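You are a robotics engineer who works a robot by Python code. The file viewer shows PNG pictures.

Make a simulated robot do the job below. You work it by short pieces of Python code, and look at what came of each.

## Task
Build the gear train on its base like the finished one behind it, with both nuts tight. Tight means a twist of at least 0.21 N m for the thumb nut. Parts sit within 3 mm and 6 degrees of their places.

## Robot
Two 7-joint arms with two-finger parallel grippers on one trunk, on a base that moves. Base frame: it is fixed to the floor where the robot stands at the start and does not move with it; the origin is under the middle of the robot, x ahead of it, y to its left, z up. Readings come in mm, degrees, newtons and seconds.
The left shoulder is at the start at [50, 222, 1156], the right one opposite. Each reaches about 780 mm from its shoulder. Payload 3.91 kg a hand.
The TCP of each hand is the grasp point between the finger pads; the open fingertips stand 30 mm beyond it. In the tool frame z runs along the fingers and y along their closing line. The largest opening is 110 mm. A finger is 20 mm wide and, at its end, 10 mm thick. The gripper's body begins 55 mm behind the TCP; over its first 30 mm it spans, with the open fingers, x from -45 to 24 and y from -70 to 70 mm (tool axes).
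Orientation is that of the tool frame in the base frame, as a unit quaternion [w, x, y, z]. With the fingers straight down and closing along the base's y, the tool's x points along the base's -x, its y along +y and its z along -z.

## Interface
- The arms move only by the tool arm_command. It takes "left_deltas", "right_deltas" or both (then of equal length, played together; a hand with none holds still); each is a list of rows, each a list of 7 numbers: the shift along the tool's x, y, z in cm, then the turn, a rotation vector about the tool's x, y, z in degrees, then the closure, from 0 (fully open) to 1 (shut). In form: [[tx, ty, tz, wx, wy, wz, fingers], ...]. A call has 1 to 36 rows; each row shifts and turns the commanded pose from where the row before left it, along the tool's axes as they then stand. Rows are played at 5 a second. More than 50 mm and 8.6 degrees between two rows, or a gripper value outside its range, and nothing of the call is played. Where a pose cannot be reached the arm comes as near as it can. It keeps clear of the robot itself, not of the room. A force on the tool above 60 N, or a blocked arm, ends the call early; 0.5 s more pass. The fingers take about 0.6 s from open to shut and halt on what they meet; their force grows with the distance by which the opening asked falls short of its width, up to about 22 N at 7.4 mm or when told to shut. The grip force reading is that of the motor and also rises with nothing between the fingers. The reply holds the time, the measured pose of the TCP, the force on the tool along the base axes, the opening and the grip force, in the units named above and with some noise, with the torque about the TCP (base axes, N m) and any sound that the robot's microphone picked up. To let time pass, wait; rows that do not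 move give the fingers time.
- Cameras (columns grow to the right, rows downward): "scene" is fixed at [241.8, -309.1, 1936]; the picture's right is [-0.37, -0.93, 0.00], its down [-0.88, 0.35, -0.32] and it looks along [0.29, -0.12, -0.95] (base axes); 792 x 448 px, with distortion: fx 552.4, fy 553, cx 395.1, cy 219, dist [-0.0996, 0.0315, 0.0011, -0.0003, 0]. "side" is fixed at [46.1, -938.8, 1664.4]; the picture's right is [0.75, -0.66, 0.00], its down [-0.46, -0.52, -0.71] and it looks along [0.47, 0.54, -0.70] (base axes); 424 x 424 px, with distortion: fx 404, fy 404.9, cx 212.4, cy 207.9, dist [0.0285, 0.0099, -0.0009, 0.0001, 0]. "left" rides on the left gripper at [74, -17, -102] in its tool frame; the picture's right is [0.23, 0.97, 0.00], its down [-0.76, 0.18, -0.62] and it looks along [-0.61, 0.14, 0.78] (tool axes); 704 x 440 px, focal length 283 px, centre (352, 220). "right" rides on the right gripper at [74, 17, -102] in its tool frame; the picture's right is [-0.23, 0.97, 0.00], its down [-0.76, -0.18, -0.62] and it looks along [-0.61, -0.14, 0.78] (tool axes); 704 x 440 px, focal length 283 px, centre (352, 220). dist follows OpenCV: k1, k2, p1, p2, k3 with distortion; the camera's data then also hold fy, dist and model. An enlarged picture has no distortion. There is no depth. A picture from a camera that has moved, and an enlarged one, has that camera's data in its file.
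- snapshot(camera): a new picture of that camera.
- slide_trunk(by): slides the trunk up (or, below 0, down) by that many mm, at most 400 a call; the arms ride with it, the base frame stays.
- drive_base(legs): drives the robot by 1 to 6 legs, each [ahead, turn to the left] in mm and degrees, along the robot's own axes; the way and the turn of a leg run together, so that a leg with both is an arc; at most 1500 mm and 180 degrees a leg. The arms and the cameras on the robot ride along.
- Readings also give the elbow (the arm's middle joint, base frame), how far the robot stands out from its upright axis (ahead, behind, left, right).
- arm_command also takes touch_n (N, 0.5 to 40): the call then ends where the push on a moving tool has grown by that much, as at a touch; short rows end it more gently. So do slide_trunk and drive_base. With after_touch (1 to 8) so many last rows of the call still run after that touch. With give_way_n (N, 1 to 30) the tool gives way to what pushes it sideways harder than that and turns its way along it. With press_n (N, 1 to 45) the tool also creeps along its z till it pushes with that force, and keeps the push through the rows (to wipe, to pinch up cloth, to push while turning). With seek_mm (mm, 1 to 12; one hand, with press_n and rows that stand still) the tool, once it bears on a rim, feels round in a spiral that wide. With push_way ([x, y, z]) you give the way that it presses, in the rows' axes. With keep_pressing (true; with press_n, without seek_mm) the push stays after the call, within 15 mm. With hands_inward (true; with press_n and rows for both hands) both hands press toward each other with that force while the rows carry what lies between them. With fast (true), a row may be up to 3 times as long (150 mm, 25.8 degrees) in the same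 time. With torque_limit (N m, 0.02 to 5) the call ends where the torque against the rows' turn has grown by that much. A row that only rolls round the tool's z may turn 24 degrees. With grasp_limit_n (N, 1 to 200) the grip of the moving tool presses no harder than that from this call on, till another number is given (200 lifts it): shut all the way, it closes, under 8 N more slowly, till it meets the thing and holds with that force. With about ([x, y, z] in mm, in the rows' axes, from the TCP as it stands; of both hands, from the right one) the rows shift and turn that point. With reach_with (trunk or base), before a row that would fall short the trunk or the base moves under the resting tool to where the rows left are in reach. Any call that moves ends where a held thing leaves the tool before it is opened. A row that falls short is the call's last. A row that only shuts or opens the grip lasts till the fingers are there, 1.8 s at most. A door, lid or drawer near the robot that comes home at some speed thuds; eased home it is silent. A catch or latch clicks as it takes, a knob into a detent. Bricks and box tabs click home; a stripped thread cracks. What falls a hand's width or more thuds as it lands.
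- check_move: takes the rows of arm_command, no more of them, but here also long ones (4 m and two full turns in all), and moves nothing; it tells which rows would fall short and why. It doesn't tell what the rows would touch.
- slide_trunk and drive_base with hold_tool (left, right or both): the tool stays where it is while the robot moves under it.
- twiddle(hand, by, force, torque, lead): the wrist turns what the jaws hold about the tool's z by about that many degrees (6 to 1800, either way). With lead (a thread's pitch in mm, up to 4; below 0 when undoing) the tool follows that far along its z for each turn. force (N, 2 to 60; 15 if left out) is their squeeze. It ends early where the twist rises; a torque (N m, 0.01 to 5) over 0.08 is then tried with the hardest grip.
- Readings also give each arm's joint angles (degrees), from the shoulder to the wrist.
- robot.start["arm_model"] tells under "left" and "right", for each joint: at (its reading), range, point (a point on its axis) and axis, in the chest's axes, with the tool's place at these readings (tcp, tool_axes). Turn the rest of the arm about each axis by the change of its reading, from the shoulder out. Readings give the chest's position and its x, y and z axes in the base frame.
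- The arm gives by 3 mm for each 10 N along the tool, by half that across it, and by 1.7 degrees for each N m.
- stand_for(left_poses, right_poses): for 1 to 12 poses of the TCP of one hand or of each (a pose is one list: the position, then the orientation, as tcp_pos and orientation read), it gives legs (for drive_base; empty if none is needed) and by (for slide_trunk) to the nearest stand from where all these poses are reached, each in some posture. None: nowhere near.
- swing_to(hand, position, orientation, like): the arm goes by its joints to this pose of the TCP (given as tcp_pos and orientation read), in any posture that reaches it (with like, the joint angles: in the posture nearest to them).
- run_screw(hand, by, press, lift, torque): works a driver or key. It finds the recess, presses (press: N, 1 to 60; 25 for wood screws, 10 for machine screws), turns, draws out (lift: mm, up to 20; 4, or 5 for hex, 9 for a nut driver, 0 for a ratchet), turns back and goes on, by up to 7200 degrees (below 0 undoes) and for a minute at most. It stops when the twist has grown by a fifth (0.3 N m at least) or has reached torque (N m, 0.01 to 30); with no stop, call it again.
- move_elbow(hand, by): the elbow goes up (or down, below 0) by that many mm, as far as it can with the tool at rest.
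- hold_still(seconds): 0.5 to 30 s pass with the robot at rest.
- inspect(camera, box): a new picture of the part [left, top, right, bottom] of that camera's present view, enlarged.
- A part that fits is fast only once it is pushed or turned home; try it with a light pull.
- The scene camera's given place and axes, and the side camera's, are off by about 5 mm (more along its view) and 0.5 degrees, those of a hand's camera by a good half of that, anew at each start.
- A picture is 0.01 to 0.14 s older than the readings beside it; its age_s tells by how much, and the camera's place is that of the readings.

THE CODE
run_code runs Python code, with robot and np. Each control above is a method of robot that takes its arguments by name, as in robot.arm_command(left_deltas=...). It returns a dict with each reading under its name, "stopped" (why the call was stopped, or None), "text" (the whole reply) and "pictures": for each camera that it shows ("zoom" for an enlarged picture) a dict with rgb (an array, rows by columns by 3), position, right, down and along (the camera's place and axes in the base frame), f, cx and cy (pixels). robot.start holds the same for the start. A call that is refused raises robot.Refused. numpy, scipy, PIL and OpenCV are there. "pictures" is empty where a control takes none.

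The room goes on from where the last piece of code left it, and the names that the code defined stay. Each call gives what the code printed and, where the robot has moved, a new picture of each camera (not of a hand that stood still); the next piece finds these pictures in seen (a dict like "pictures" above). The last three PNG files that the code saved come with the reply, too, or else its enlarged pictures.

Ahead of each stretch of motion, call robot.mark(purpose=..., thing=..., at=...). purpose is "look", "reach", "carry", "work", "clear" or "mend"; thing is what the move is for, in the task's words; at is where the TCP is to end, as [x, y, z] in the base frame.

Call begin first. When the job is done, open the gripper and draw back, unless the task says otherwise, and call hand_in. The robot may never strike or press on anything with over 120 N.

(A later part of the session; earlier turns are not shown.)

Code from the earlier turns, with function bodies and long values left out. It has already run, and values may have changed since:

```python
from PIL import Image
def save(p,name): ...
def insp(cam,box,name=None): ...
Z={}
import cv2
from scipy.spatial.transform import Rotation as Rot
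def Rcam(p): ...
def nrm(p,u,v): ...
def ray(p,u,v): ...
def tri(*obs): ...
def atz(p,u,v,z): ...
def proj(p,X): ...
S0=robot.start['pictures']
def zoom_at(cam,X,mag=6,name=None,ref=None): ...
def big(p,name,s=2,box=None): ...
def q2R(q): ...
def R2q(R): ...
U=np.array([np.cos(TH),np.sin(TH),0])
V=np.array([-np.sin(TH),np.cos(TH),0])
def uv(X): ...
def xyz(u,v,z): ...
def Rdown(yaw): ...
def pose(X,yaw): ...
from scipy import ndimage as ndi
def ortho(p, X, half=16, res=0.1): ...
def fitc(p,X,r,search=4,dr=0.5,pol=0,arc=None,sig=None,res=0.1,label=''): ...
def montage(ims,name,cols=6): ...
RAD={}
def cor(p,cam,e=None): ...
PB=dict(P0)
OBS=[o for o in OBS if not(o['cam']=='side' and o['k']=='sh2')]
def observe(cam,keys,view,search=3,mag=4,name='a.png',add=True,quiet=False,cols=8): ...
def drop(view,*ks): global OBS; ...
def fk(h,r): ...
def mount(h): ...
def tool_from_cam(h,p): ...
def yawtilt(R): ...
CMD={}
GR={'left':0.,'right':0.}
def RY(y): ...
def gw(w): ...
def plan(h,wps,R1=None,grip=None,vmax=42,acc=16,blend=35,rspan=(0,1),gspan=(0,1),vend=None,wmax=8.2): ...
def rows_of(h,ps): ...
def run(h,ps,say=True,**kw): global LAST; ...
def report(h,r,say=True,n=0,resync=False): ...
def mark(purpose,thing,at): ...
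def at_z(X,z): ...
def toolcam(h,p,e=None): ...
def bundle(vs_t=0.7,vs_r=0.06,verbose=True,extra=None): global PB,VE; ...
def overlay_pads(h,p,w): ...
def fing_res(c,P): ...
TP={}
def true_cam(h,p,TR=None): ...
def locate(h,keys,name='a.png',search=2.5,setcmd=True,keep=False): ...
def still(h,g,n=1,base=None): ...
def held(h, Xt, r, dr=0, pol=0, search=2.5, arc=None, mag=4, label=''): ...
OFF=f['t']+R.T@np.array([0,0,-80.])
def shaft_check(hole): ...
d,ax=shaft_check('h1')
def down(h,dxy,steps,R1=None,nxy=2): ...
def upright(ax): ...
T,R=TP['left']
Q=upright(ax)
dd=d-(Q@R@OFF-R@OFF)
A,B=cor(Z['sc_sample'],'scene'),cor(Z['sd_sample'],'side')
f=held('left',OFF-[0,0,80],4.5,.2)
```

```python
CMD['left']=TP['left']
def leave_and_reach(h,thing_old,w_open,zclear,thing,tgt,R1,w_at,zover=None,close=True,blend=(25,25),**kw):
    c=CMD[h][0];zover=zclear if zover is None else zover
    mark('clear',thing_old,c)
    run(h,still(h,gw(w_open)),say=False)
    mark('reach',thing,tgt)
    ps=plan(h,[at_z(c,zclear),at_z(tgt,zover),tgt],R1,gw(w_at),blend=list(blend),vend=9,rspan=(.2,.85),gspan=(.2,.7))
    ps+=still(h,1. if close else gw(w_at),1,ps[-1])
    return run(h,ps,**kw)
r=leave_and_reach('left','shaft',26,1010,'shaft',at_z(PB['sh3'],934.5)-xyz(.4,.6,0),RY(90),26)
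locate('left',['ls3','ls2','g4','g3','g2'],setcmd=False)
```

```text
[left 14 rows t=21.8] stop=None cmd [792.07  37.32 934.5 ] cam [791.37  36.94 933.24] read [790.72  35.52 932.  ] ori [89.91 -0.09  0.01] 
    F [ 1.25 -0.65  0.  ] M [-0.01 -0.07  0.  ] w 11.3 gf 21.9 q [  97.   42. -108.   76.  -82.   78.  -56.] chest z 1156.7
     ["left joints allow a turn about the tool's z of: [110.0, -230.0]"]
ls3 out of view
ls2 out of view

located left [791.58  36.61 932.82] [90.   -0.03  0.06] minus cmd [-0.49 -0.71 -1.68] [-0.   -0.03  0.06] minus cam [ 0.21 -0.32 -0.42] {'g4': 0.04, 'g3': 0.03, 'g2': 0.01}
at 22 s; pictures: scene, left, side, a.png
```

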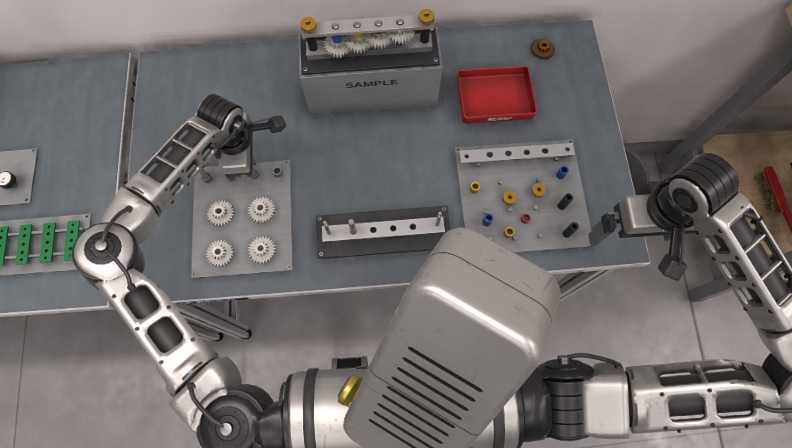

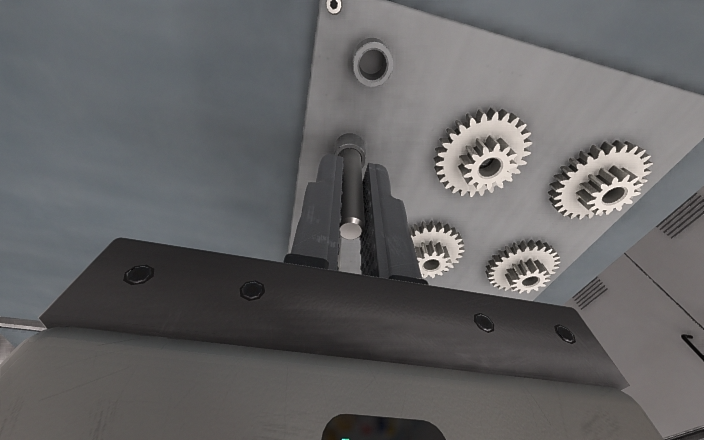

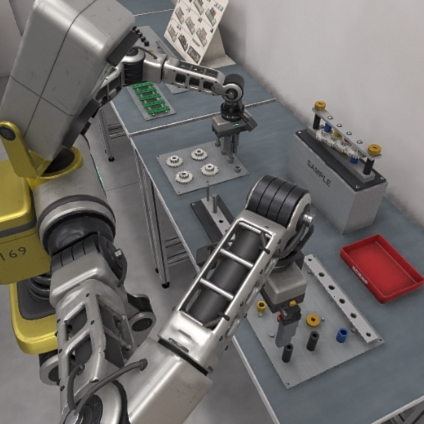

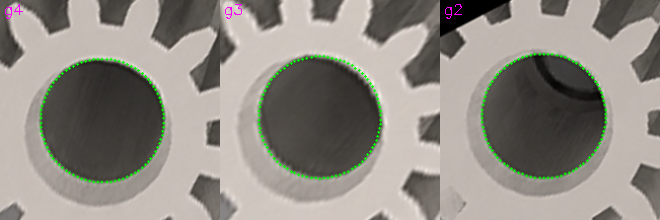

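```python
def shaft_carry(src,hole,lm):
    global OFF
    CMD['left']=TP['left']
    T,R=TP['left'];top=R.T@(PB[src]-T);f=held('left',top,4.5,.2)
    OFF=f['t']+R.T@np.array([0,0,-80.]);print('bottom in tool',OFF)
    c=CMD['left'][0];tgt=at_z(PB[hole],883+10)-RY(90)@OFF
    mark('carry','shaft',tgt-[0,0,26])
    ps=plan('left',[at_z(c,1015),xyz(692,uv(PB[hole])[1]+2,1012),tgt],RY(90),blend=[48,40],vend=9);ps+=still('left',1.,1,ps[-1])
    r=run('left',ps)
    locate('left',lm,name=None)
    return shaft_check(hole)
def shaft_insert(d,ax,lm):
    T,R=TP['left'];Q=upright(ax);dd=d-(Q@R@OFF-R@OFF)
    togo=(T+R@OFF)[2]-866.7
    st=np.array([3,4,3,2,2,3,3,3,2]);st=list(st*(togo-.5)/st.sum())+[1.5,1.5,1]
    r=run('left',down('left',dd,st,Q@R),touch_n=8)
    locate('left',lm,name=None)
    f=held('left',OFF-[0,0,80],4.5,.2);print('top',uv(f['C']),f['t'],f['r'])
    return r
d,ax=shaft_carry('sh3','h2',['h3','bs1'])
```

```text
bottom in tool [-1.07 -0.1  68.08]
[left 14 rows t=24.9] stop=None cmd [ 647.59 -203.81  961.08] cam [ 647.49 -203.1   962.92] read [ 647.86 -204.76  964.7 ] ori [90.03 -0.04  0.16] 
    F [-0.29 -0.09 -1.2 ] M [0.   0.   0.04] w 11.1 gf 22.2 q [ 103.   20. -105.  104.  -80.   77.   -8.] chest z 1156.4
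     ["left joints allow a turn about the tool's z of: [160.0, -210.0]"]

located left [ 647.34 -204.28  963.14] [90.03 -0.04  0.17] minus cmd [-0.25 -0.48  2.05] [ 0.03 -0.04  0.17] minus cam [-0.15 -1.18  0.22] {'h3': 0.02, 'bs1': 0.01}
top [ -1.12  -0.12 -11.92] bot [-1.21 -0.23 66.58] hole-map [-0.04 -0.   -0.  ] hole-bot [  0.13   0.13 -14.02] lean [  0.06   0.32 -78.5 ]
at 25 s; pictures: scene, left, side, a.png
```

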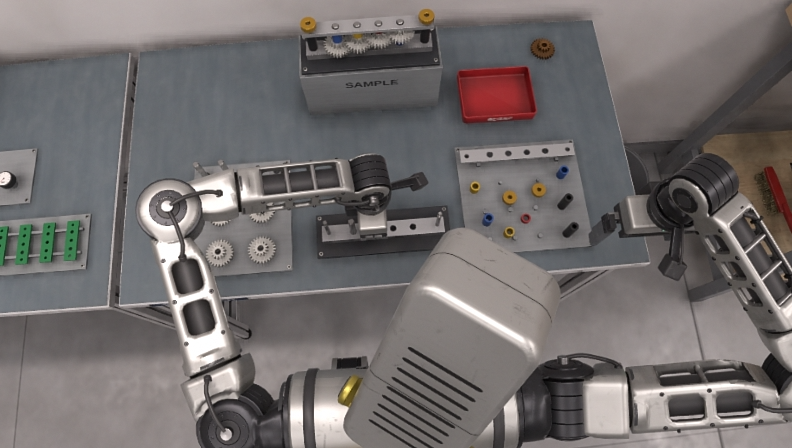

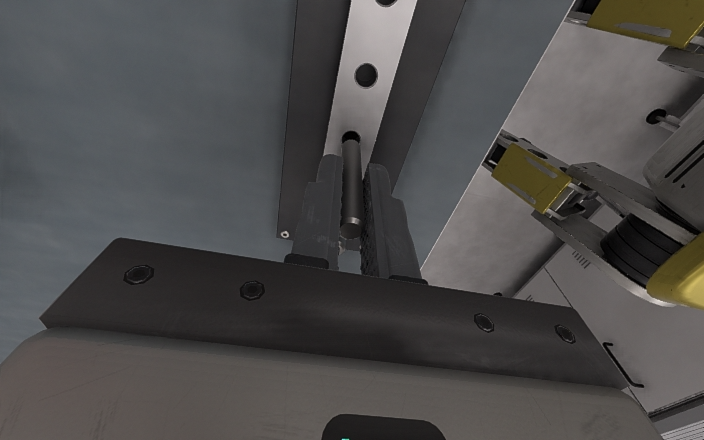

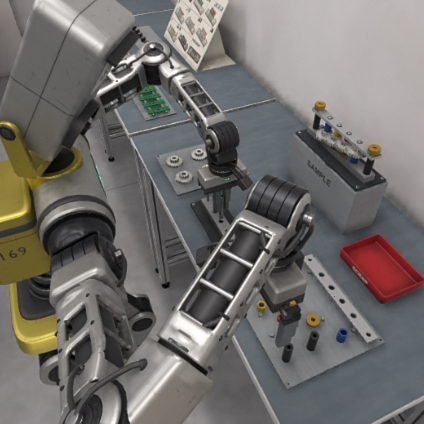

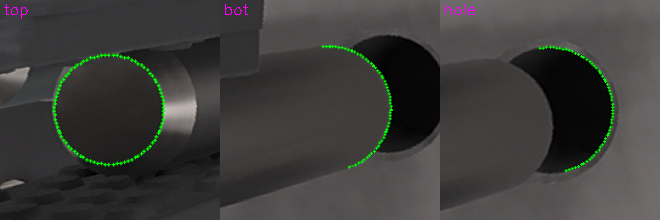

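```python
r=shaft_insert(d,ax,['h3','bs1'])
T,R=TP['left'];zb=(T+R@OFF)[2];print('bottom',zb)
if zb<868.3:
    r=leave_and_reach('left','shaft',26,1010,'shaft',at_z(PB['sh2'],936)+xyz(.4,.6,0),RY(90),26)
    locate('left',['g4','g3','g2','g1'],setcmd=False)
```

```text
[left 12 rows t=28.0] stop=stopped in row 12 (left hand): the force on the tool changed by as much as was asked; the commanded pose now lies on the row's line, as far along as the tool got cmd [ 647.52 -203.87  931.28] cam [ 647.87 -202.64  934.11] read [ 648.24 -202.65  936.  ] ori [90.06 -0.36 -0.63] 
    F [-0.97 -1.57  0.6 ] M [-0.01 -0.01 -0.01] w 11.1 gf 22.5 q [ 100.   20. -107.  104.  -83.   74.   -7.] chest z 1156.4
     ["left joints allow a turn about the tool's z of: [160.0, -180.0]", "stopped in row 12 (left hand): the force on the tool changed by as much as was asked; the commanded pose now lies on the row's line, as far along as the tool got"]

located left [ 647.93 -203.21  935.09] [90.03 -0.34 -0.56] minus cmd [ 0.06 -0.58  0.98] [ 0.   -0.25 -0.5 ] minus cam [ 0.06 -0.58  0.98] {'h3': 0.03, 'bs1': 0.03}
top [ 648.17 -201.93  947.  ] [ -1.17  -0.17 -11.92] 4.465513234421463
bottom 867.0007420199056
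[left 16 rows t=32.5] stop=None cmd [792.81  88.53 936.  ] cam [793.96  89.96 936.36] read [793.43  89.43 937.  ] ori [89.91 -0.07  0.19] 
    F [-2.16 -0.47  0.3 ] M [-0.01  0.13  0.03] w 11.5 gf 22.5 q [  97.   47. -107.   73.  -82.   80.  -64.] chest z 1157.0
     ["left joints allow a turn about the tool's z of: [100.0, -240.0]"]

located left [793.3   89.55 936.52] [89.95 -0.04  0.2 ] minus cmd [0.49 1.01 0.52] [-0.05 -0.04  0.2 ] minus cam [-0.66 -0.41  0.16] {'g4': 0.01, 'g3': 0.04, 'g2': 0.03, 'g1': 0.07}
at 33 s; pictures: scene, left, side, a.png
```

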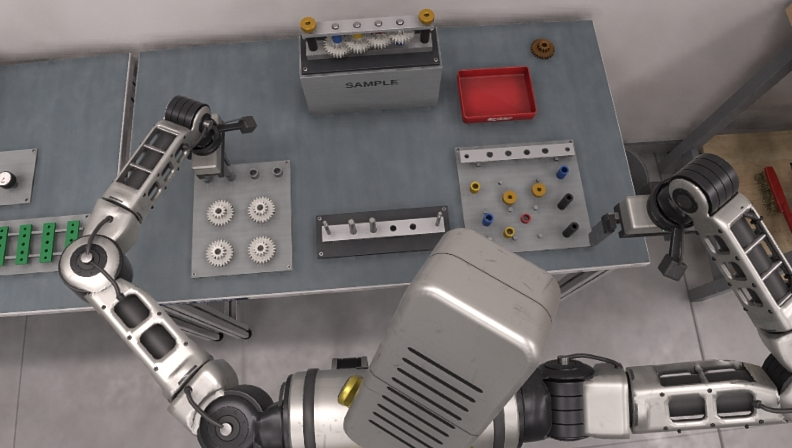

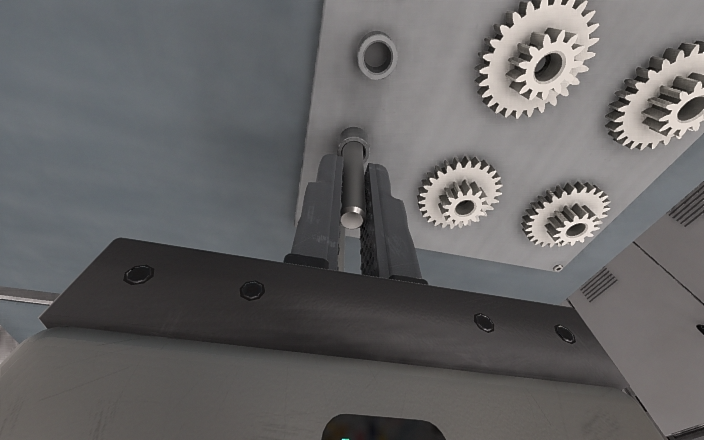

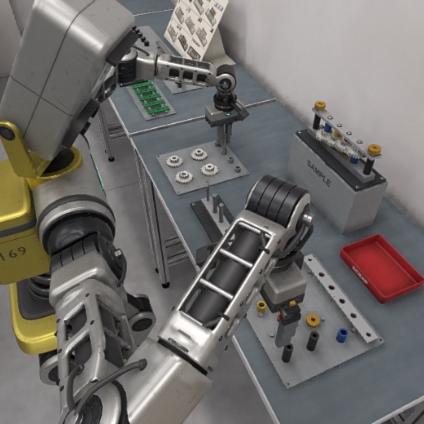

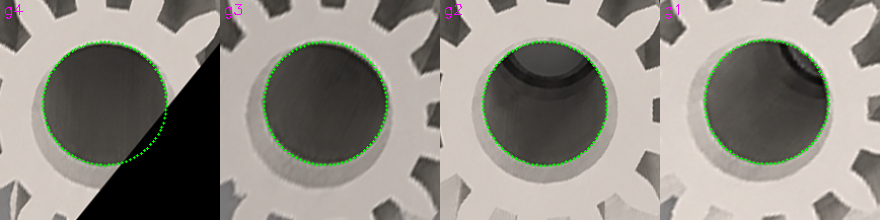

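```python
d,ax=shaft_carry('sh2','h3',['h4','bs1'])
assert np.linalg.norm(d[:2])<2.6 and np.linalg.norm(ax[:2])<1.5
r=shaft_insert(d,ax*[.5,.5,1],['h4','bs1'])
T,R=TP['left'];zb=(T+R@OFF)[2];print('bottom',zb)
if zb<868.3:
    r=leave_and_reach('left','shaft',26,1010,'shaft',at_z(PB['sh1'],936),RY(90),26)
    locate('left',['g3','g2','g1','ls1'],setcmd=False,name='b.png')
```

```text
bottom in tool [ 1.81 -0.2  71.78]
[left 16 rows t=35.8] stop=None cmd [ 647.56 -240.56  964.78] cam [ 647.73 -240.44  963.76] read [ 647.35 -241.41  964.  ] ori [89.92  0.2   0.02] 
    F [ 0.25 -0.13 -0.4 ] M [ 0.04 -0.01  0.  ] w 11.5 gf 22.5 q [ 102.   13. -104.   99.  -80.   78.   -6.] chest z 1156.4
     ["left joints allow a turn about the tool's z of: [160.0, -210.0]"]

located left [ 646.74 -241.06  964.42] [90.06  0.2   0.1 ] minus cmd [-0.82 -0.5  -0.35] [0.06 0.2  0.1 ] minus cam [-0.99 -0.61  0.66] {'h4': 0.03, 'bs1': 0.03}
top [ 1.54 -0.13 -8.22] bot [ 1.71  0.05 70.28] hole-map [-0.1   0.06  0.  ] hole-bot [  0.72   0.34 -11.61] lean [  0.1   -0.03 -78.5 ]
[left 12 rows t=38.4] stop=None cmd [ 647.5  -240.73  934.98] cam [ 647.28 -239.82  938.34] read [ 648.62 -241.11  938.2 ] ori [90.    0.05  0.28] 
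    F [-2.26  0.86  4.9 ] M [ 0.08  0.07 -0.01] w 11.5 gf 22.7 q [ 100.   12. -107.   98.  -82.   75.   -6.] chest z 1156.3
     ["left joints allow a turn about the tool's z of: [160.0, -180.0]"]

located left [ 647.29 -241.03  938.5 ] [90.55  0.05  0.32] minus cmd [-0.21 -0.3   3.52] [ 0.49 -0.12  0.21] minus cam [ 0.01 -1.21  0.16] {'h4': 0.03, 'bs1': 0.03}
top [ 647.41 -242.58  946.71] [ 1.51 -0.11 -8.22] 4.526860938408291
bottom 866.7106701296967
[left 17 rows t=43.5] stop=None cmd [792.31 137.96 936.  ] cam [793.42 137.34 930.23] read [794.36 136.7  930.2 ] ori [89.37 -1.2  -0.34] 
    F [-7.62 -0.1   0.6 ] M [-0.05  0.38  0.01] w 11.6 gf 21.7 q [  95.   49. -107.   67.  -81.   80.  -73.] chest z 1156.2
     ["left joints allow a turn about the tool's z of: [100.0, -250.0]"]
g2 out of view

located left [794.09 136.97 929.48] [89.41 -1.09 -0.32] minus cmd [ 1.79 -0.99 -6.52] [-0.59 -1.09 -0.32] minus cam [ 0.67 -0.37 -0.74] {'g3': 0.04, 'g1': 0.02, 'ls1': 0.0}
at 44 s; pictures: scene, left, side, a.png, b.png
```

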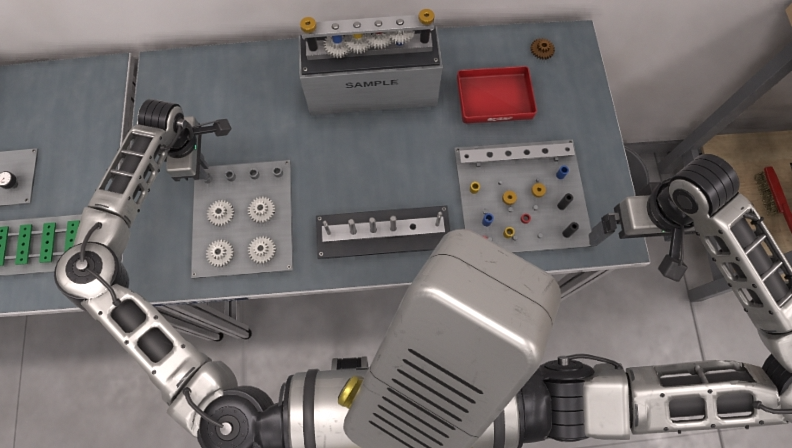

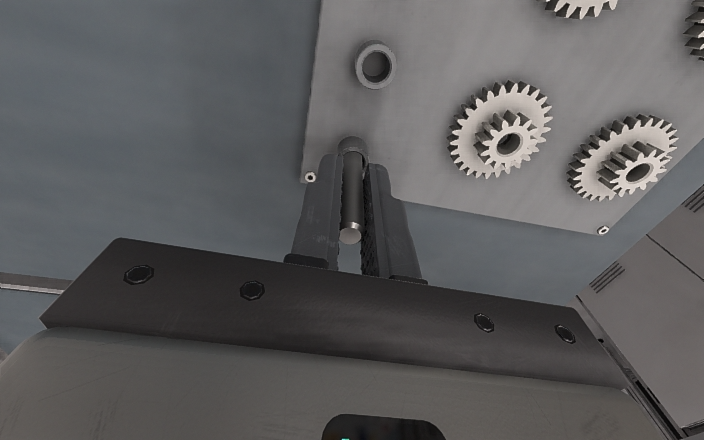

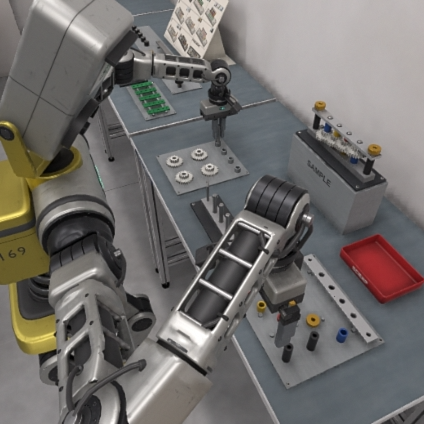

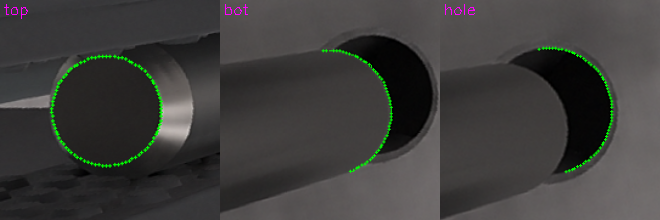

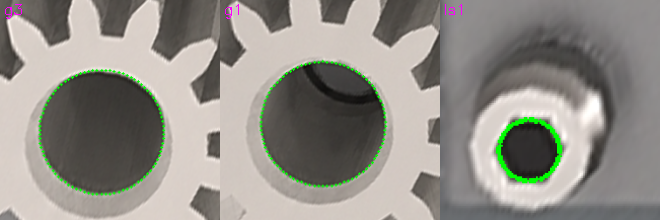

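```python
T,R=TP['left'];top=R.T@(PB['sh1']-T);f=held('left',[top[0],0,top[2]],4.5,.2)
OFF=f['t']+np.array([0,0,80.]);print('bottom in tool',OFF)
CMD['left']=(T+1.0*U,Rot.from_rotvec(np.radians(-0.65)*V).as_matrix()@R);print(yawtilt(CMD['left'][1]))
c=CMD['left'][0]-2.3*U;tgt=at_z(PB['h4'],883+10)-RY(90)@OFF
mark('carry','shaft',tgt-[0,0,26])
ps=plan('left',[c+[0,0,7],at_z(c,1012),xyz(692,uv(PB['h4'])[1]+2,1010),tgt+1.0*U],RY(90),blend=[2,40,40],vend=9,acc=12);ps+=still('left',1.,1,ps[-1])
r=run('left',ps)
locate('left',['bs1','bs2','bs3'],name='b.png')
d,ax=shaft_check('h4')
```

```text
bottom in tool [-0.95 -0.32 64.78]
[89.41 -0.44 -0.32]
[left 18 rows t=47.4] stop=None cmd [ 648.47 -282.94  957.78] cam [ 650.85 -282.69  956.82] read [ 650.42 -284.38  957.1 ] ori [90.    0.36 -0.13] 
    F [-0.2  1.3 -1.1] M [-0.02  0.02 -0.02] w 11.0 gf 22.2 q [ 102.    5. -104.   91.  -79.   76.   -5.] chest z 1155.5
     ["left joints allow a turn about the tool's z of: [160.0, -200.0]"]
bs2 out of view

located left [ 649.47 -283.93  957.  ] [89.91  0.34 -0.16] minus cmd [ 1.   -0.99 -0.78] [-0.09  0.34 -0.16] minus cam [-1.38 -1.24  0.18] {'bs1': 0.01, 'bs3': 0.02}
top [ -0.91  -0.25 -15.22] bot [-1.41  0.01 63.28] hole-map [-0.05 -0.24  0.  ] hole-bot [ -2.09   0.48 -11.17] lean [  0.21   0.28 -78.5 ]
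at 47 s; pictures: scene, left, side, b.png, a.png
```

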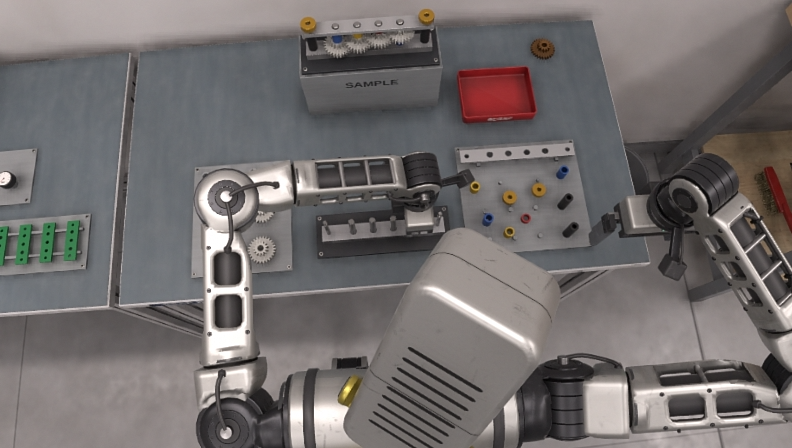

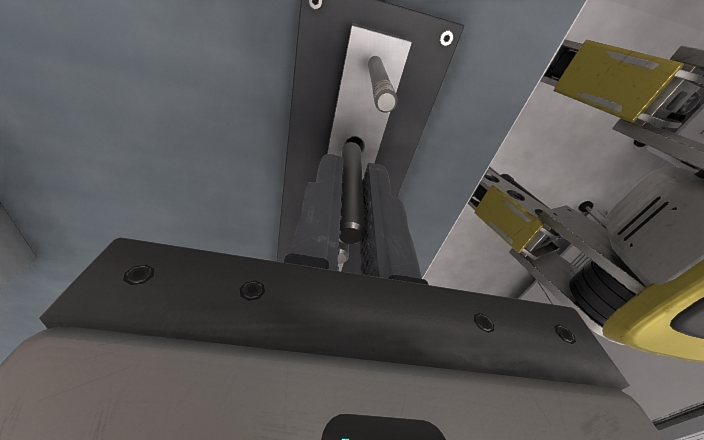

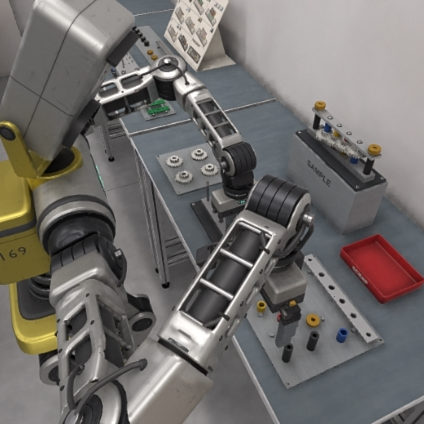

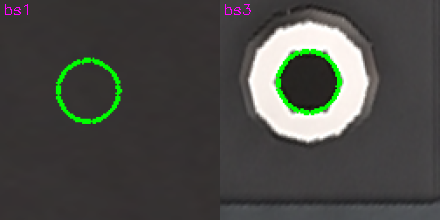

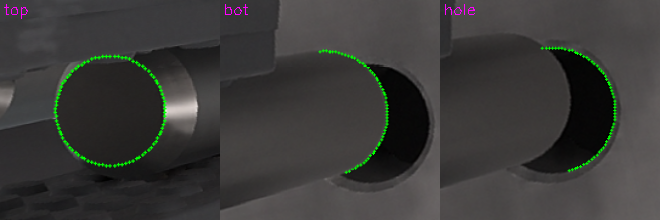

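```python
def observe(cam,keys,view,search=3,mag=4,name='a.png',add=True,quiet=False,cols=8):
    ref=robot.snapshot(camera=cam)['pictures'][cam];pics=[];out=[];vis=[]
    H,W=ref['rgb'].shape[:2]
    for k in keys:
        X=PB[k];q=proj(cor(ref,cam),X)
        if not(5<q[0]<W-5 and 5<q[1]<H-5):continue
        if cam in GR and q[1]>(227+q[0]*.165 if cam=='left' else 305-q[0]*.135) and (q[0]>110 if cam=='left' else q[0]>130):continue
        r,dr,pol=RAD[k];p=None
        for pp in pics:
            q=proj(cor(pp,cam),X);m=(r+search+1)*pp['f']/((X-pp['position'])@pp['along'])*1.2
            if m<q[0]<W-m and m<q[1]<H-m:p=pp;break
        if p is None: p=zoom_at(cam,X,mag,ref=cor(ref,cam));pics.append(p)
        f=fitc(cor(p,cam),X,r,search,dr,pol,label=k);cv2.putText(f['vis'],'%.2f'%f['score'],(3,210),0,.6,(255,0,255),1);vis.append(f['vis'])
        if f['score']<.33:continue
        out.append(dict(cam=cam,p=p,k=k,px=f['px'],view=view,d=uv(f['C']-X)))
        if not quiet: print(k,uv(f['C']-X)[:2],round(f['r'],2),end=' | ')
    if name and vis: montage(vis,name,cols)
    if add: OBS.extend(out)
    return out
locate('left',['stR','bs3','bs1'],name='b.png')
d,ax=shaft_check('h4')
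T,R=TP['left'];togo=(T+R@OFF)[2]-866.7
st=np.array([3,4,3,2,2,3,3,3,2]);st=list(st*(togo-.5)/st.sum())+[1.5,1]
r=run('left',down('left',d,st),touch_n=8)
locate('left',['stR','bs3','bs2'],setcmd=bool(r['stopped']),name='c.png')
T,R=TP['left'];print('bottom',(T+R@OFF)[2])
def phase(p,C,n,rs,arc=None):
    # tooth centre angle (deg from +U toward +V), from the bright top face
    a=np.radians(np.arange(0,360,.5) if arc is None else np.concatenate([np.arange(x,y,.5) for x,y in arc]));g=p['rgb'].astype(float).mean(2);s=0
    for r_ in rs:
        q=proj(p,C+r_*(np.cos(a)[:,None]*U+np.sin(a)[:,None]*V));v=ndi.map_coordinates(g,[q[:,1],q[:,0]],order=1)
        s+=((v-v.mean())*np.exp(1j*n*a)).mean()
    return np.degrees(np.angle(s))/n,abs(s)/len(rs)
def gearvis(p,C,n,ph,rt,half=33,size=440):
    im=ortho(p,C,half,2*half/(size-1)).copy();c=(size-1)/2;k=(size-1)/2/half
    for i in range(n):
        a=np.radians(ph+i*360/n);cv2.circle(im,(int(round(c-np.sin(a)*rt*k)),int(round(c-np.cos(a)*rt*k))),2,(255,0,0),-1)
    return im
p=cor(Z['sc_gears'],'scene');vis=[];GP={}
for k in['g1','g2','g3','g4']:
    Cp=PB[k]+[0,0,.45];Cw=Cp-[0,0,12]
    pp=phase(p,Cp,12,[10.2,10.8,11.4]);pw=phase(p,Cw,28,[26.5,27.2,28]);GP[k]=(pp[0],pw[0]);print(k,pp,pw)
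    vis+=[gearvis(p,Cp,12,pp[0],13.2,17),gearvis(p,Cw,28,pw[0],29)]
montage(vis,'a.png',4)
```

```text
located left [ 649.33 -283.86  956.93] [90.    0.34 -0.16] minus cmd [-0.14  0.07 -0.07] [ 0.09  0.   -0.  ] minus cam [-1.52 -1.16  0.11] {'stR': 0.0, 'bs3': 0.02}
top [ -0.91  -0.25 -15.22] bot [-1.41  0.02 63.28] hole-map [-0.19 -0.21 -0.  ] hole-bot [ -2.09   0.44 -11.1 ] lean [  0.21   0.27 -78.5 ]
[left 11 rows t=49.8] stop=None cmd [ 647.25 -283.42  929.48] cam [ 647.27 -282.58  931.92] read [ 648.06 -283.23  932.1 ] ori [89.99  0.42 -0.12] 
    F [-0.69  0.2   2.7 ] M [ 0.03 -0.   -0.01] w 11.0 gf 21.6 q [  99.    4. -106.   91.  -82.   74.   -4.] chest z 1155.5
     ["left joints allow a turn about the tool's z of: [160.0, -180.0]"]
located left [ 647.45 -283.29  931.86] [89.98  0.4  -0.11] minus cmd [0.21 0.13 2.37] [-0.02  0.05  0.05] minus cam [ 0.18 -0.71 -0.06] {'stR': 0.02, 'bs3': 0.01}
bottom 867.0746577592337
g1 (np.float64(-10.87051825311343), np.float64(8.931815428514772)) (np.float64(-2.814919852379212), np.float64(1.5928404691870102))
g2 (np.float64(-11.092227618438868), np.float64(8.165600975722809)) (np.float64(-3.1110472731911516), np.float64(1.6036850390651))
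g3 (np.float64(-11.726082689517881), np.float64(7.125794465685739)) (np.float64(-2.4263897301994466), np.float64(1.8417345581748228))
g4 (np.float64(-11.24120427063241), np.float64(6.850264456119725)) (np.float64(-2.8490348975229014), np.float64(1.8670636212752496))
at 50 s; pictures: scene, left, side, b.png, c.png, a.png
```

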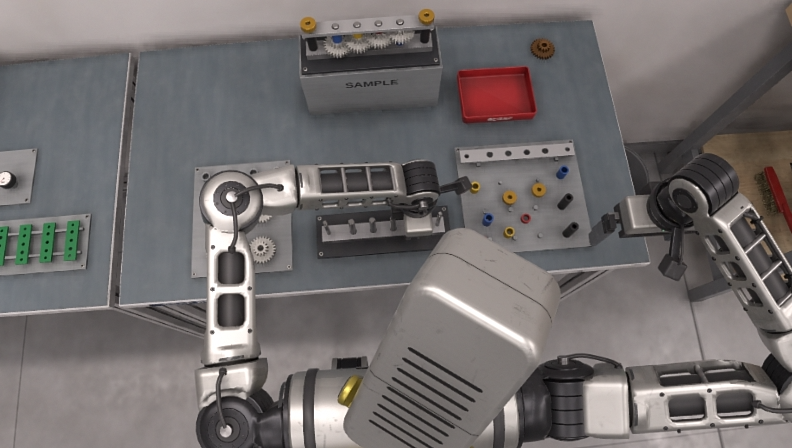

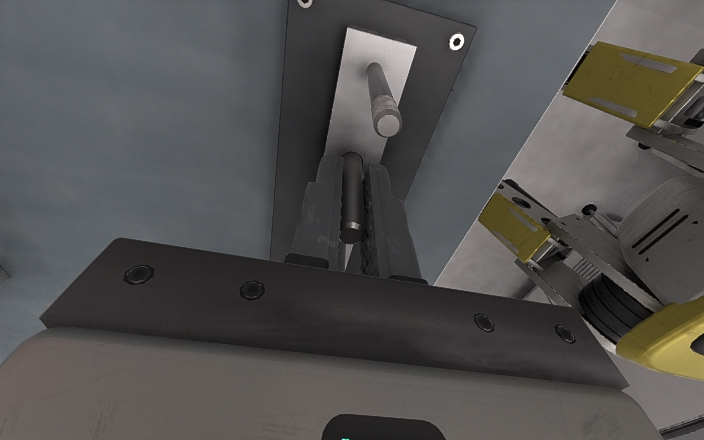

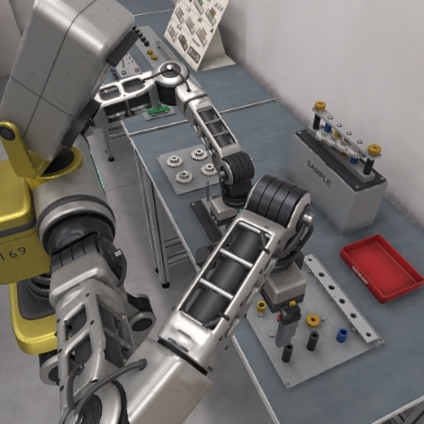

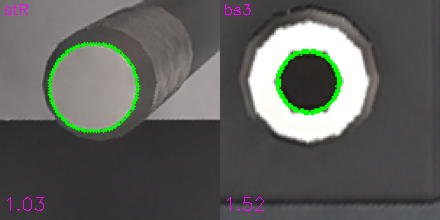

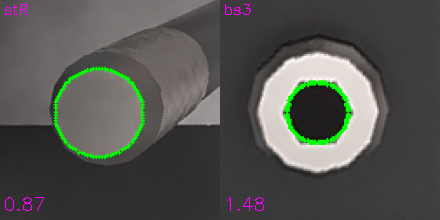

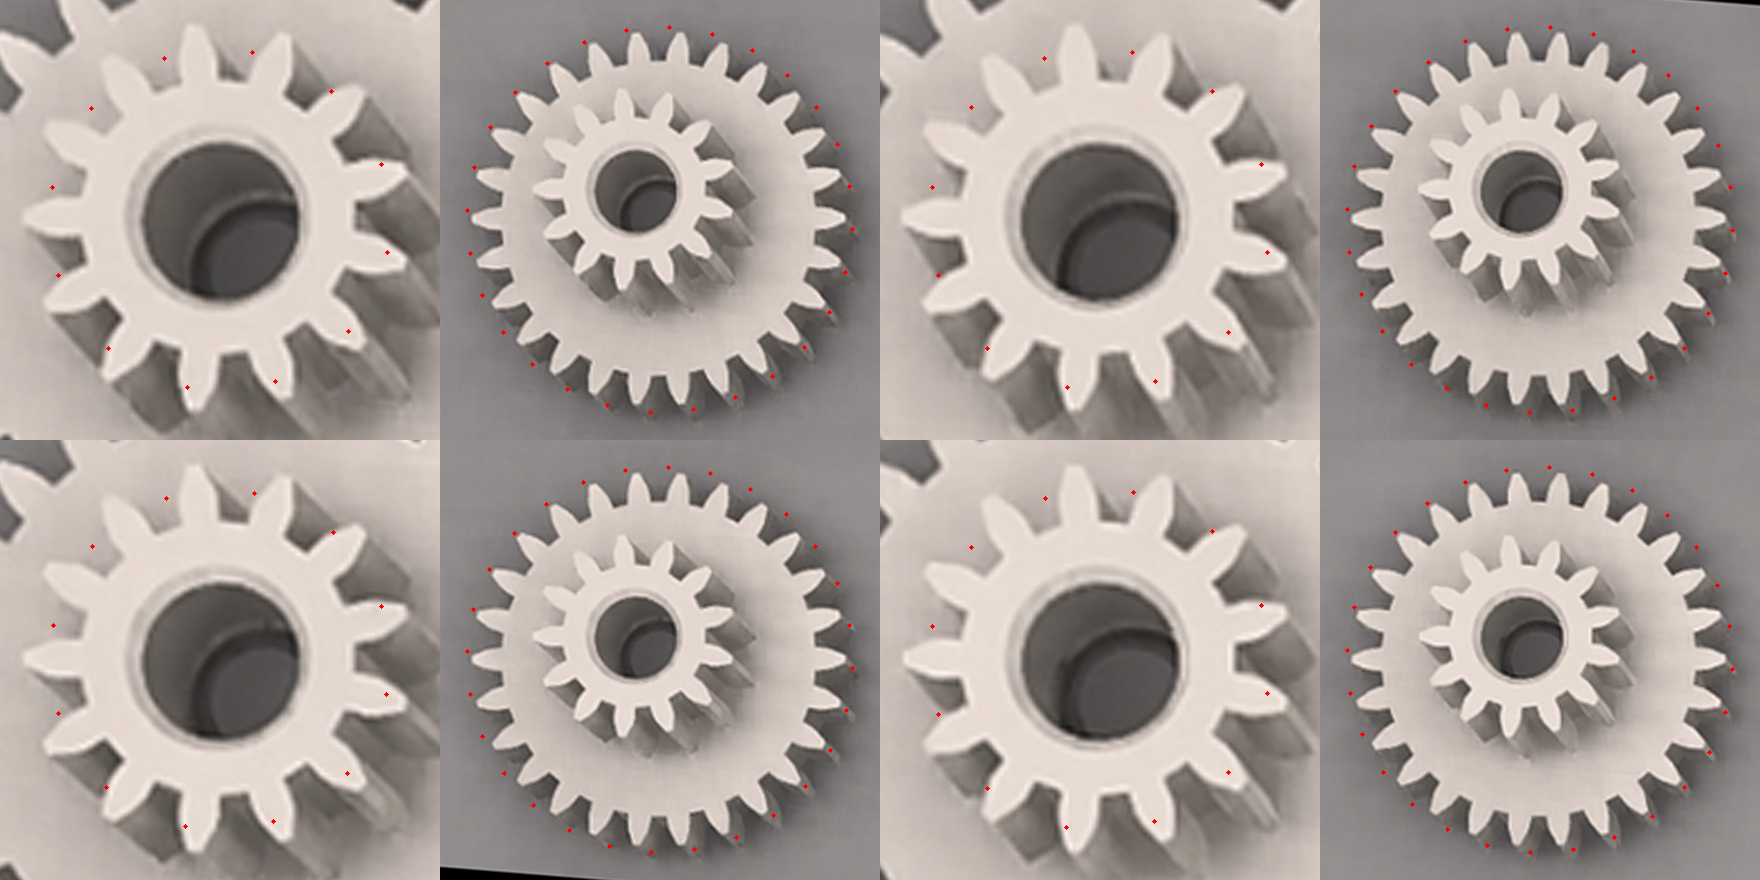

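```python
for k in['g1','g2','g3','g4']:
    Cp=PB[k]+[0,0,.45];print(k,phase(p,Cp,13,[11.5,12.2,13]),phase(p,Cp-[0,0,12],26,[24.5,25.3,26]))
CMD['left']=(CMD['left'][0]+[0,0,1.],CMD['left'][1])
r=leave_and_reach('left','shaft',26,1012,'gear',at_z(PB['g4'],922),RY(90),67,zover=1012,close=False,blend=(22,50))
locate('left',['g4','g2','ls2','ls3','g3','bs1','bs4'],name='a.png')
tgt=at_z(PB['redB'],925)
ps=plan('right',[at_z(tgt,1010),tgt],RY(90),gw(32),blend=55,rspan=(0,.85),gspan=(0,.7),vend=9);ps+=still('right',gw(32),1,ps[-1])
print(len(ps),robot.check_move(right_deltas=rows_of('right',ps))['text'])
im=ortho(cor(Z['sc_right'],'scene'),xyz(700,-518,869),135,.3);Image.fromarray(im).save('b.png')
```

```text
g1 (np.float64(7.016888939781397), np.float64(27.835617606597243)) (np.float64(-6.82567984248953), np.float64(35.01207194346204))
g2 (np.float64(6.950373735505528), np.float64(27.968188106838372)) (np.float64(-6.843196877075244), np.float64(35.020552119100394))
g3 (np.float64(7.0401412464658115), np.float64(28.958072393425596)) (np.float64(-6.815570014058874), np.float64(35.812018668606534))
g4 (np.float64(6.966732523056502), np.float64(29.109475757178302)) (np.float64(-6.823323029873572), np.float64(36.766402973157604))
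[left 15 rows t=53.8] stop=None cmd [627.38  22.69 922.  ] cam [628.31  23.33 923.2 ] read [629.19  23.38 924.6 ] ori [89.8  -0.07  0.06] 
    F [-0.15  0.48  0.3 ] M [ 0.01  0.01 -0.02] w 67.1 gf 0.1 q [ 103.   63. -114.  121.  -91.   77.  -32.] chest z 1153.6
     ["left joints allow a turn about the tool's z of: [140.0, -200.0]"]
located left [628.7   22.93 923.67] [89.81 -0.07  0.09] minus cmd [1.31 0.24 1.67] [-0.19 -0.07  0.09] minus cam [ 0.38 -0.4   0.48] {'g4': 0.02, 'g2': 0.04, 'ls2': 0.01, 'g3': 0.04}
18 every row is in reach
at 54 s; pictures: scene, left, side, a.png, b.png
```

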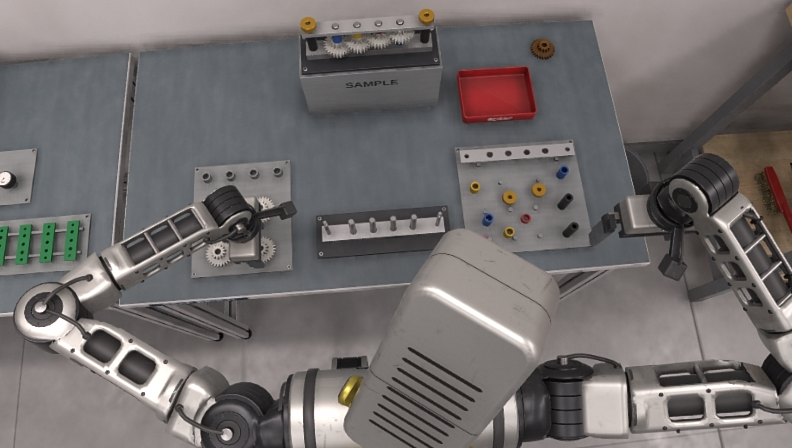

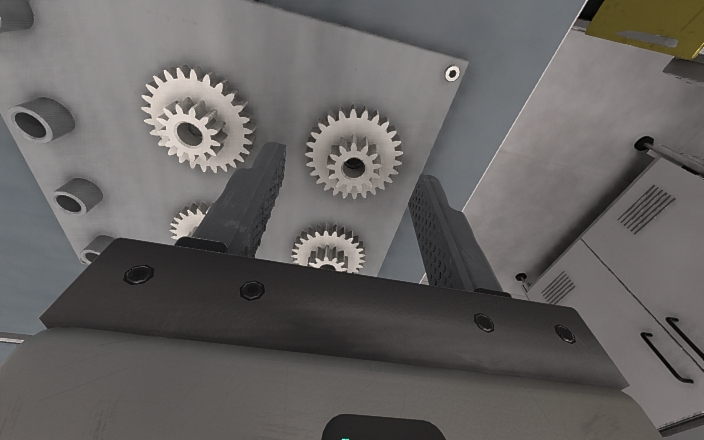

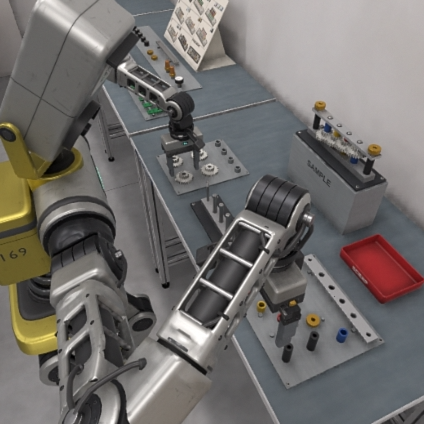

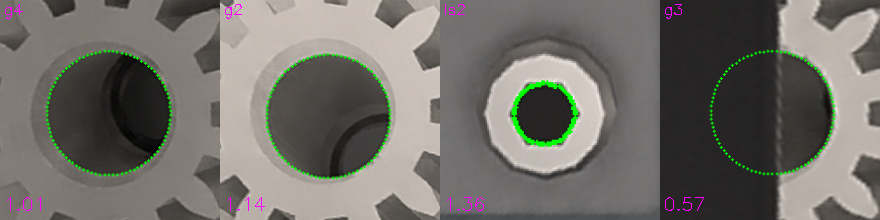

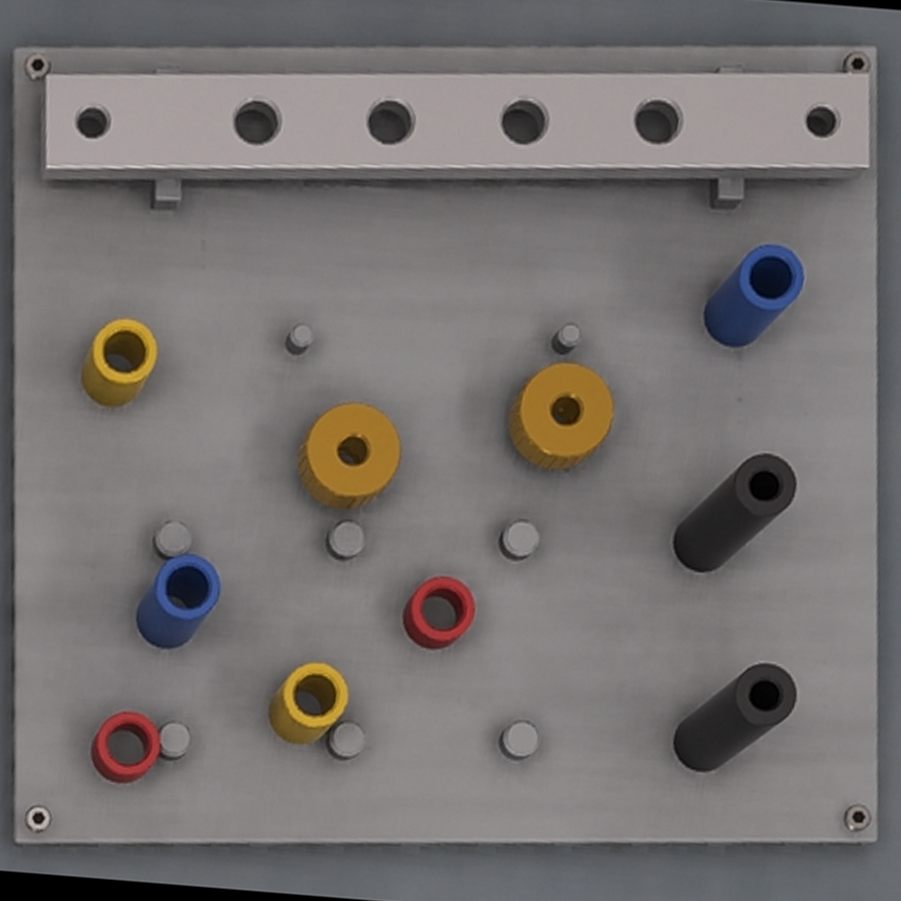

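```python
pz=cor(zoom_at('scene',xyz(648,-222,930),6,ref=cor(S0['scene'],'scene')),'scene');vis=[]
for i in'1234':
    X=at_z(PB['h'+i],946.8);f=fitc(pz,X,4.53,1.5,0,0);vis.append(f['vis']);print(i,uv(f['C']-X))
    PB['t'+i]=f['C'];RAD['t'+i]=(4.52,0,0)
montage(vis,'b.png')
mark('reach','red spacer',at_z(PB['redB'],897))
r=run('right',ps)
locate('right',['redB','nutA','nutB','yelB','bluA','redA','rs1','postA','postB','bluB','br3','br2','br1'],name='a.png',keep=True)
a=insp('right',[255,145,365,215]);b=insp('right',[345,125,455,195])
montage([overlay_pads('right',p_,32+1.64) for p_ in(a,b)],'c.png',2)
```

```text
1 [-0.1   0.23  0.  ]
2 [-0.15  0.1   0.  ]
3 [-0.11 -0.03  0.  ]
4 [0.08 0.07 0.  ]
[right 18 rows t=57.6] stop=None cmd [ 650.55 -514.15  925.  ] cam [ 652.21 -515.01  924.  ] read [ 653.08 -514.63  924.8 ] ori [89.8  -0.11 -0.28] 
    F [0.67 0.21 0.7 ] M [-0.02  0.02 -0.01] w 32.2 gf 0.1 q [-52. 130.  31. 113. 104. -57. -44.] chest z 1157.2
     ["right joints allow a turn about the tool's z of: [220.0, -130.0]"]
located right [ 651.29 -513.71  924.49] [89.89 -0.09 -0.32] minus cmd [ 0.74  0.43 -0.51] [-0.11 -0.09 -0.32] minus cam [-0.92  1.3   0.49] {'nutB': 0.04, 'bluB': 0.04, 'br3': 0.03, 'br2': 0.02, 'br1': 0.01}
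at 58 s; pictures: scene, right, side, b.png, a.png, c.png
```

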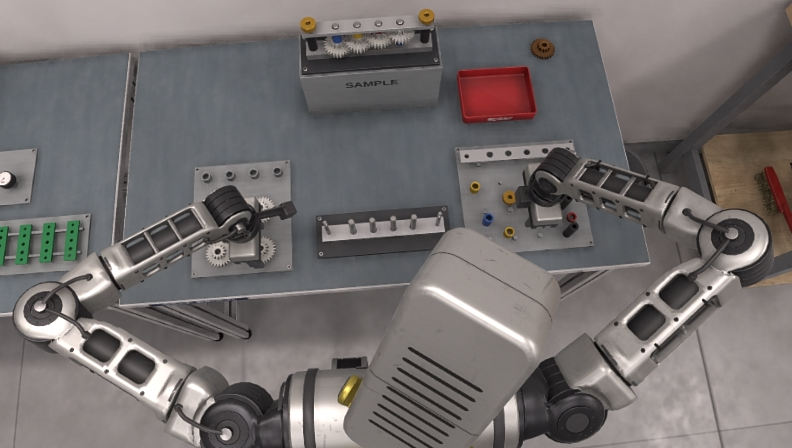

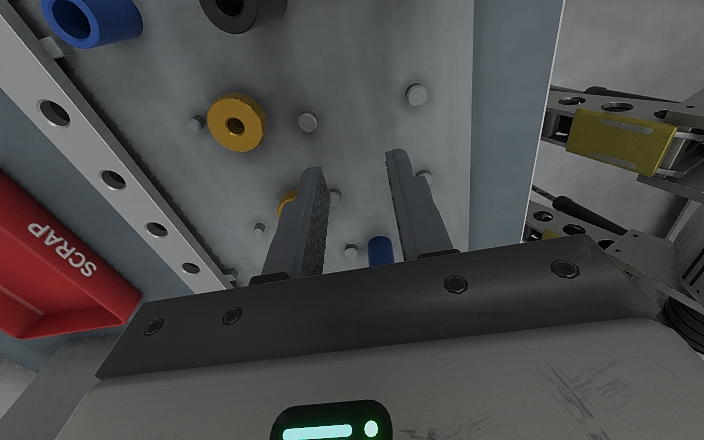

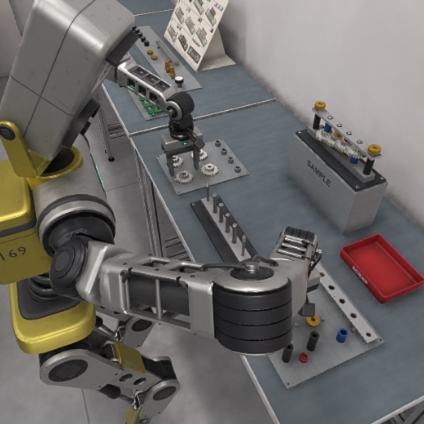

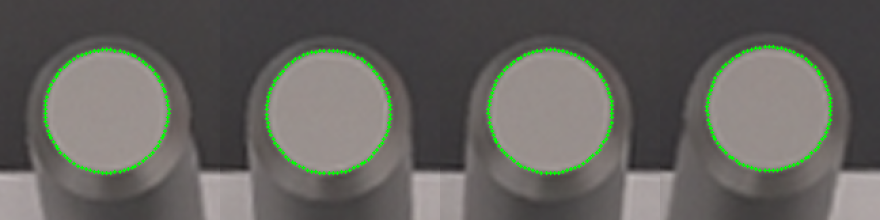

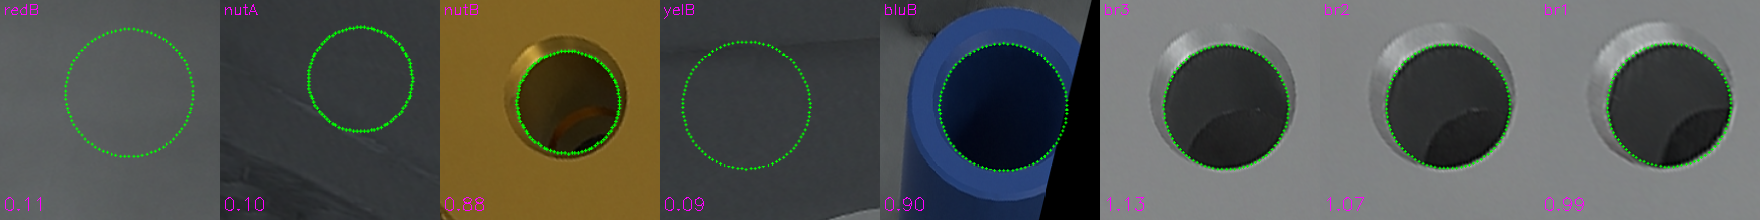

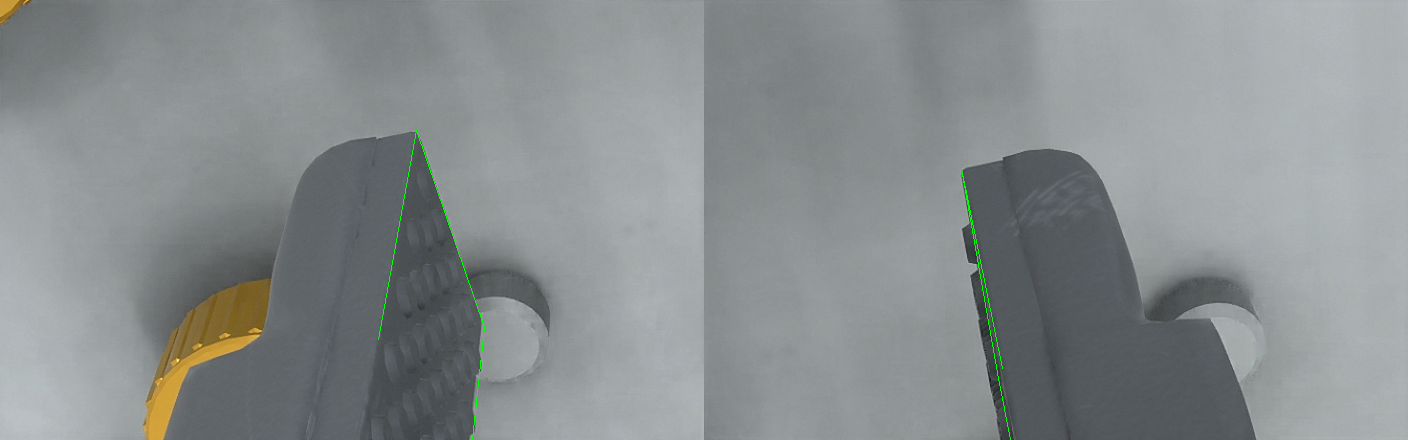

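```python
pa=cor(zoom_at('scene',xyz(660,-560,875),6,ref=cor(S0['scene'],'scene')),'scene')
pb=cor(zoom_at('side',xyz(650,-590,875),6,ref=cor(S0['side'],'side')),'side')
big(pa,'a.png',1.5);big(pb,'b.png',2)
X=atz(cor(seen['side'],'side'),303,356,874.5);print(uv(X))
fb=fitc(pb,X,6.24,4,0,0);fa=fitc(pa,fb['C'],6.24,1.5,0,0);print(uv(fa['C']),uv(fb['C']))
vis=[fa['vis'],fb['vis']]
pc=cor(zoom_at('scene',xyz(670,-450,875),6,ref=cor(S0['scene'],'scene')),'scene')
for k,pp in[('yelA',pc),('yelB',pc),('bluA',pc),('redA',pc),('nutA',pc),('postA',pb),('postB',pb)]:
    f=fitc(pp,PB[k],RAD[k][0],2,0,RAD[k][2],label=k);vis.append(f['vis']);print(k,uv(f['C']-PB[k]),f['score'])
montage(vis,'c.png',5)
```

```text
[ 644.99 -607.69  874.5 ]
[ 645.64 -609.47  874.5 ] [ 645.69 -609.46  874.5 ]
yelA [0.06 0.06 0.  ] 0.714125402825055
yelB [0.1  0.06 0.  ] 0.7412950962845811
bluA [0.05 0.09 0.  ] 0.59351253341634
redA [1.95 0.91 0.  ] 0.11619913852961253
nutA [0.04 0.19 0.  ] 0.5739613105458211
postA [-0.01  0.01  0.  ] 0.6683531151868658
postB [ 0.08 -0.11  0.  ] 0.6340898996221599
at 58 s; pictures: a.png, b.png, c.png
```

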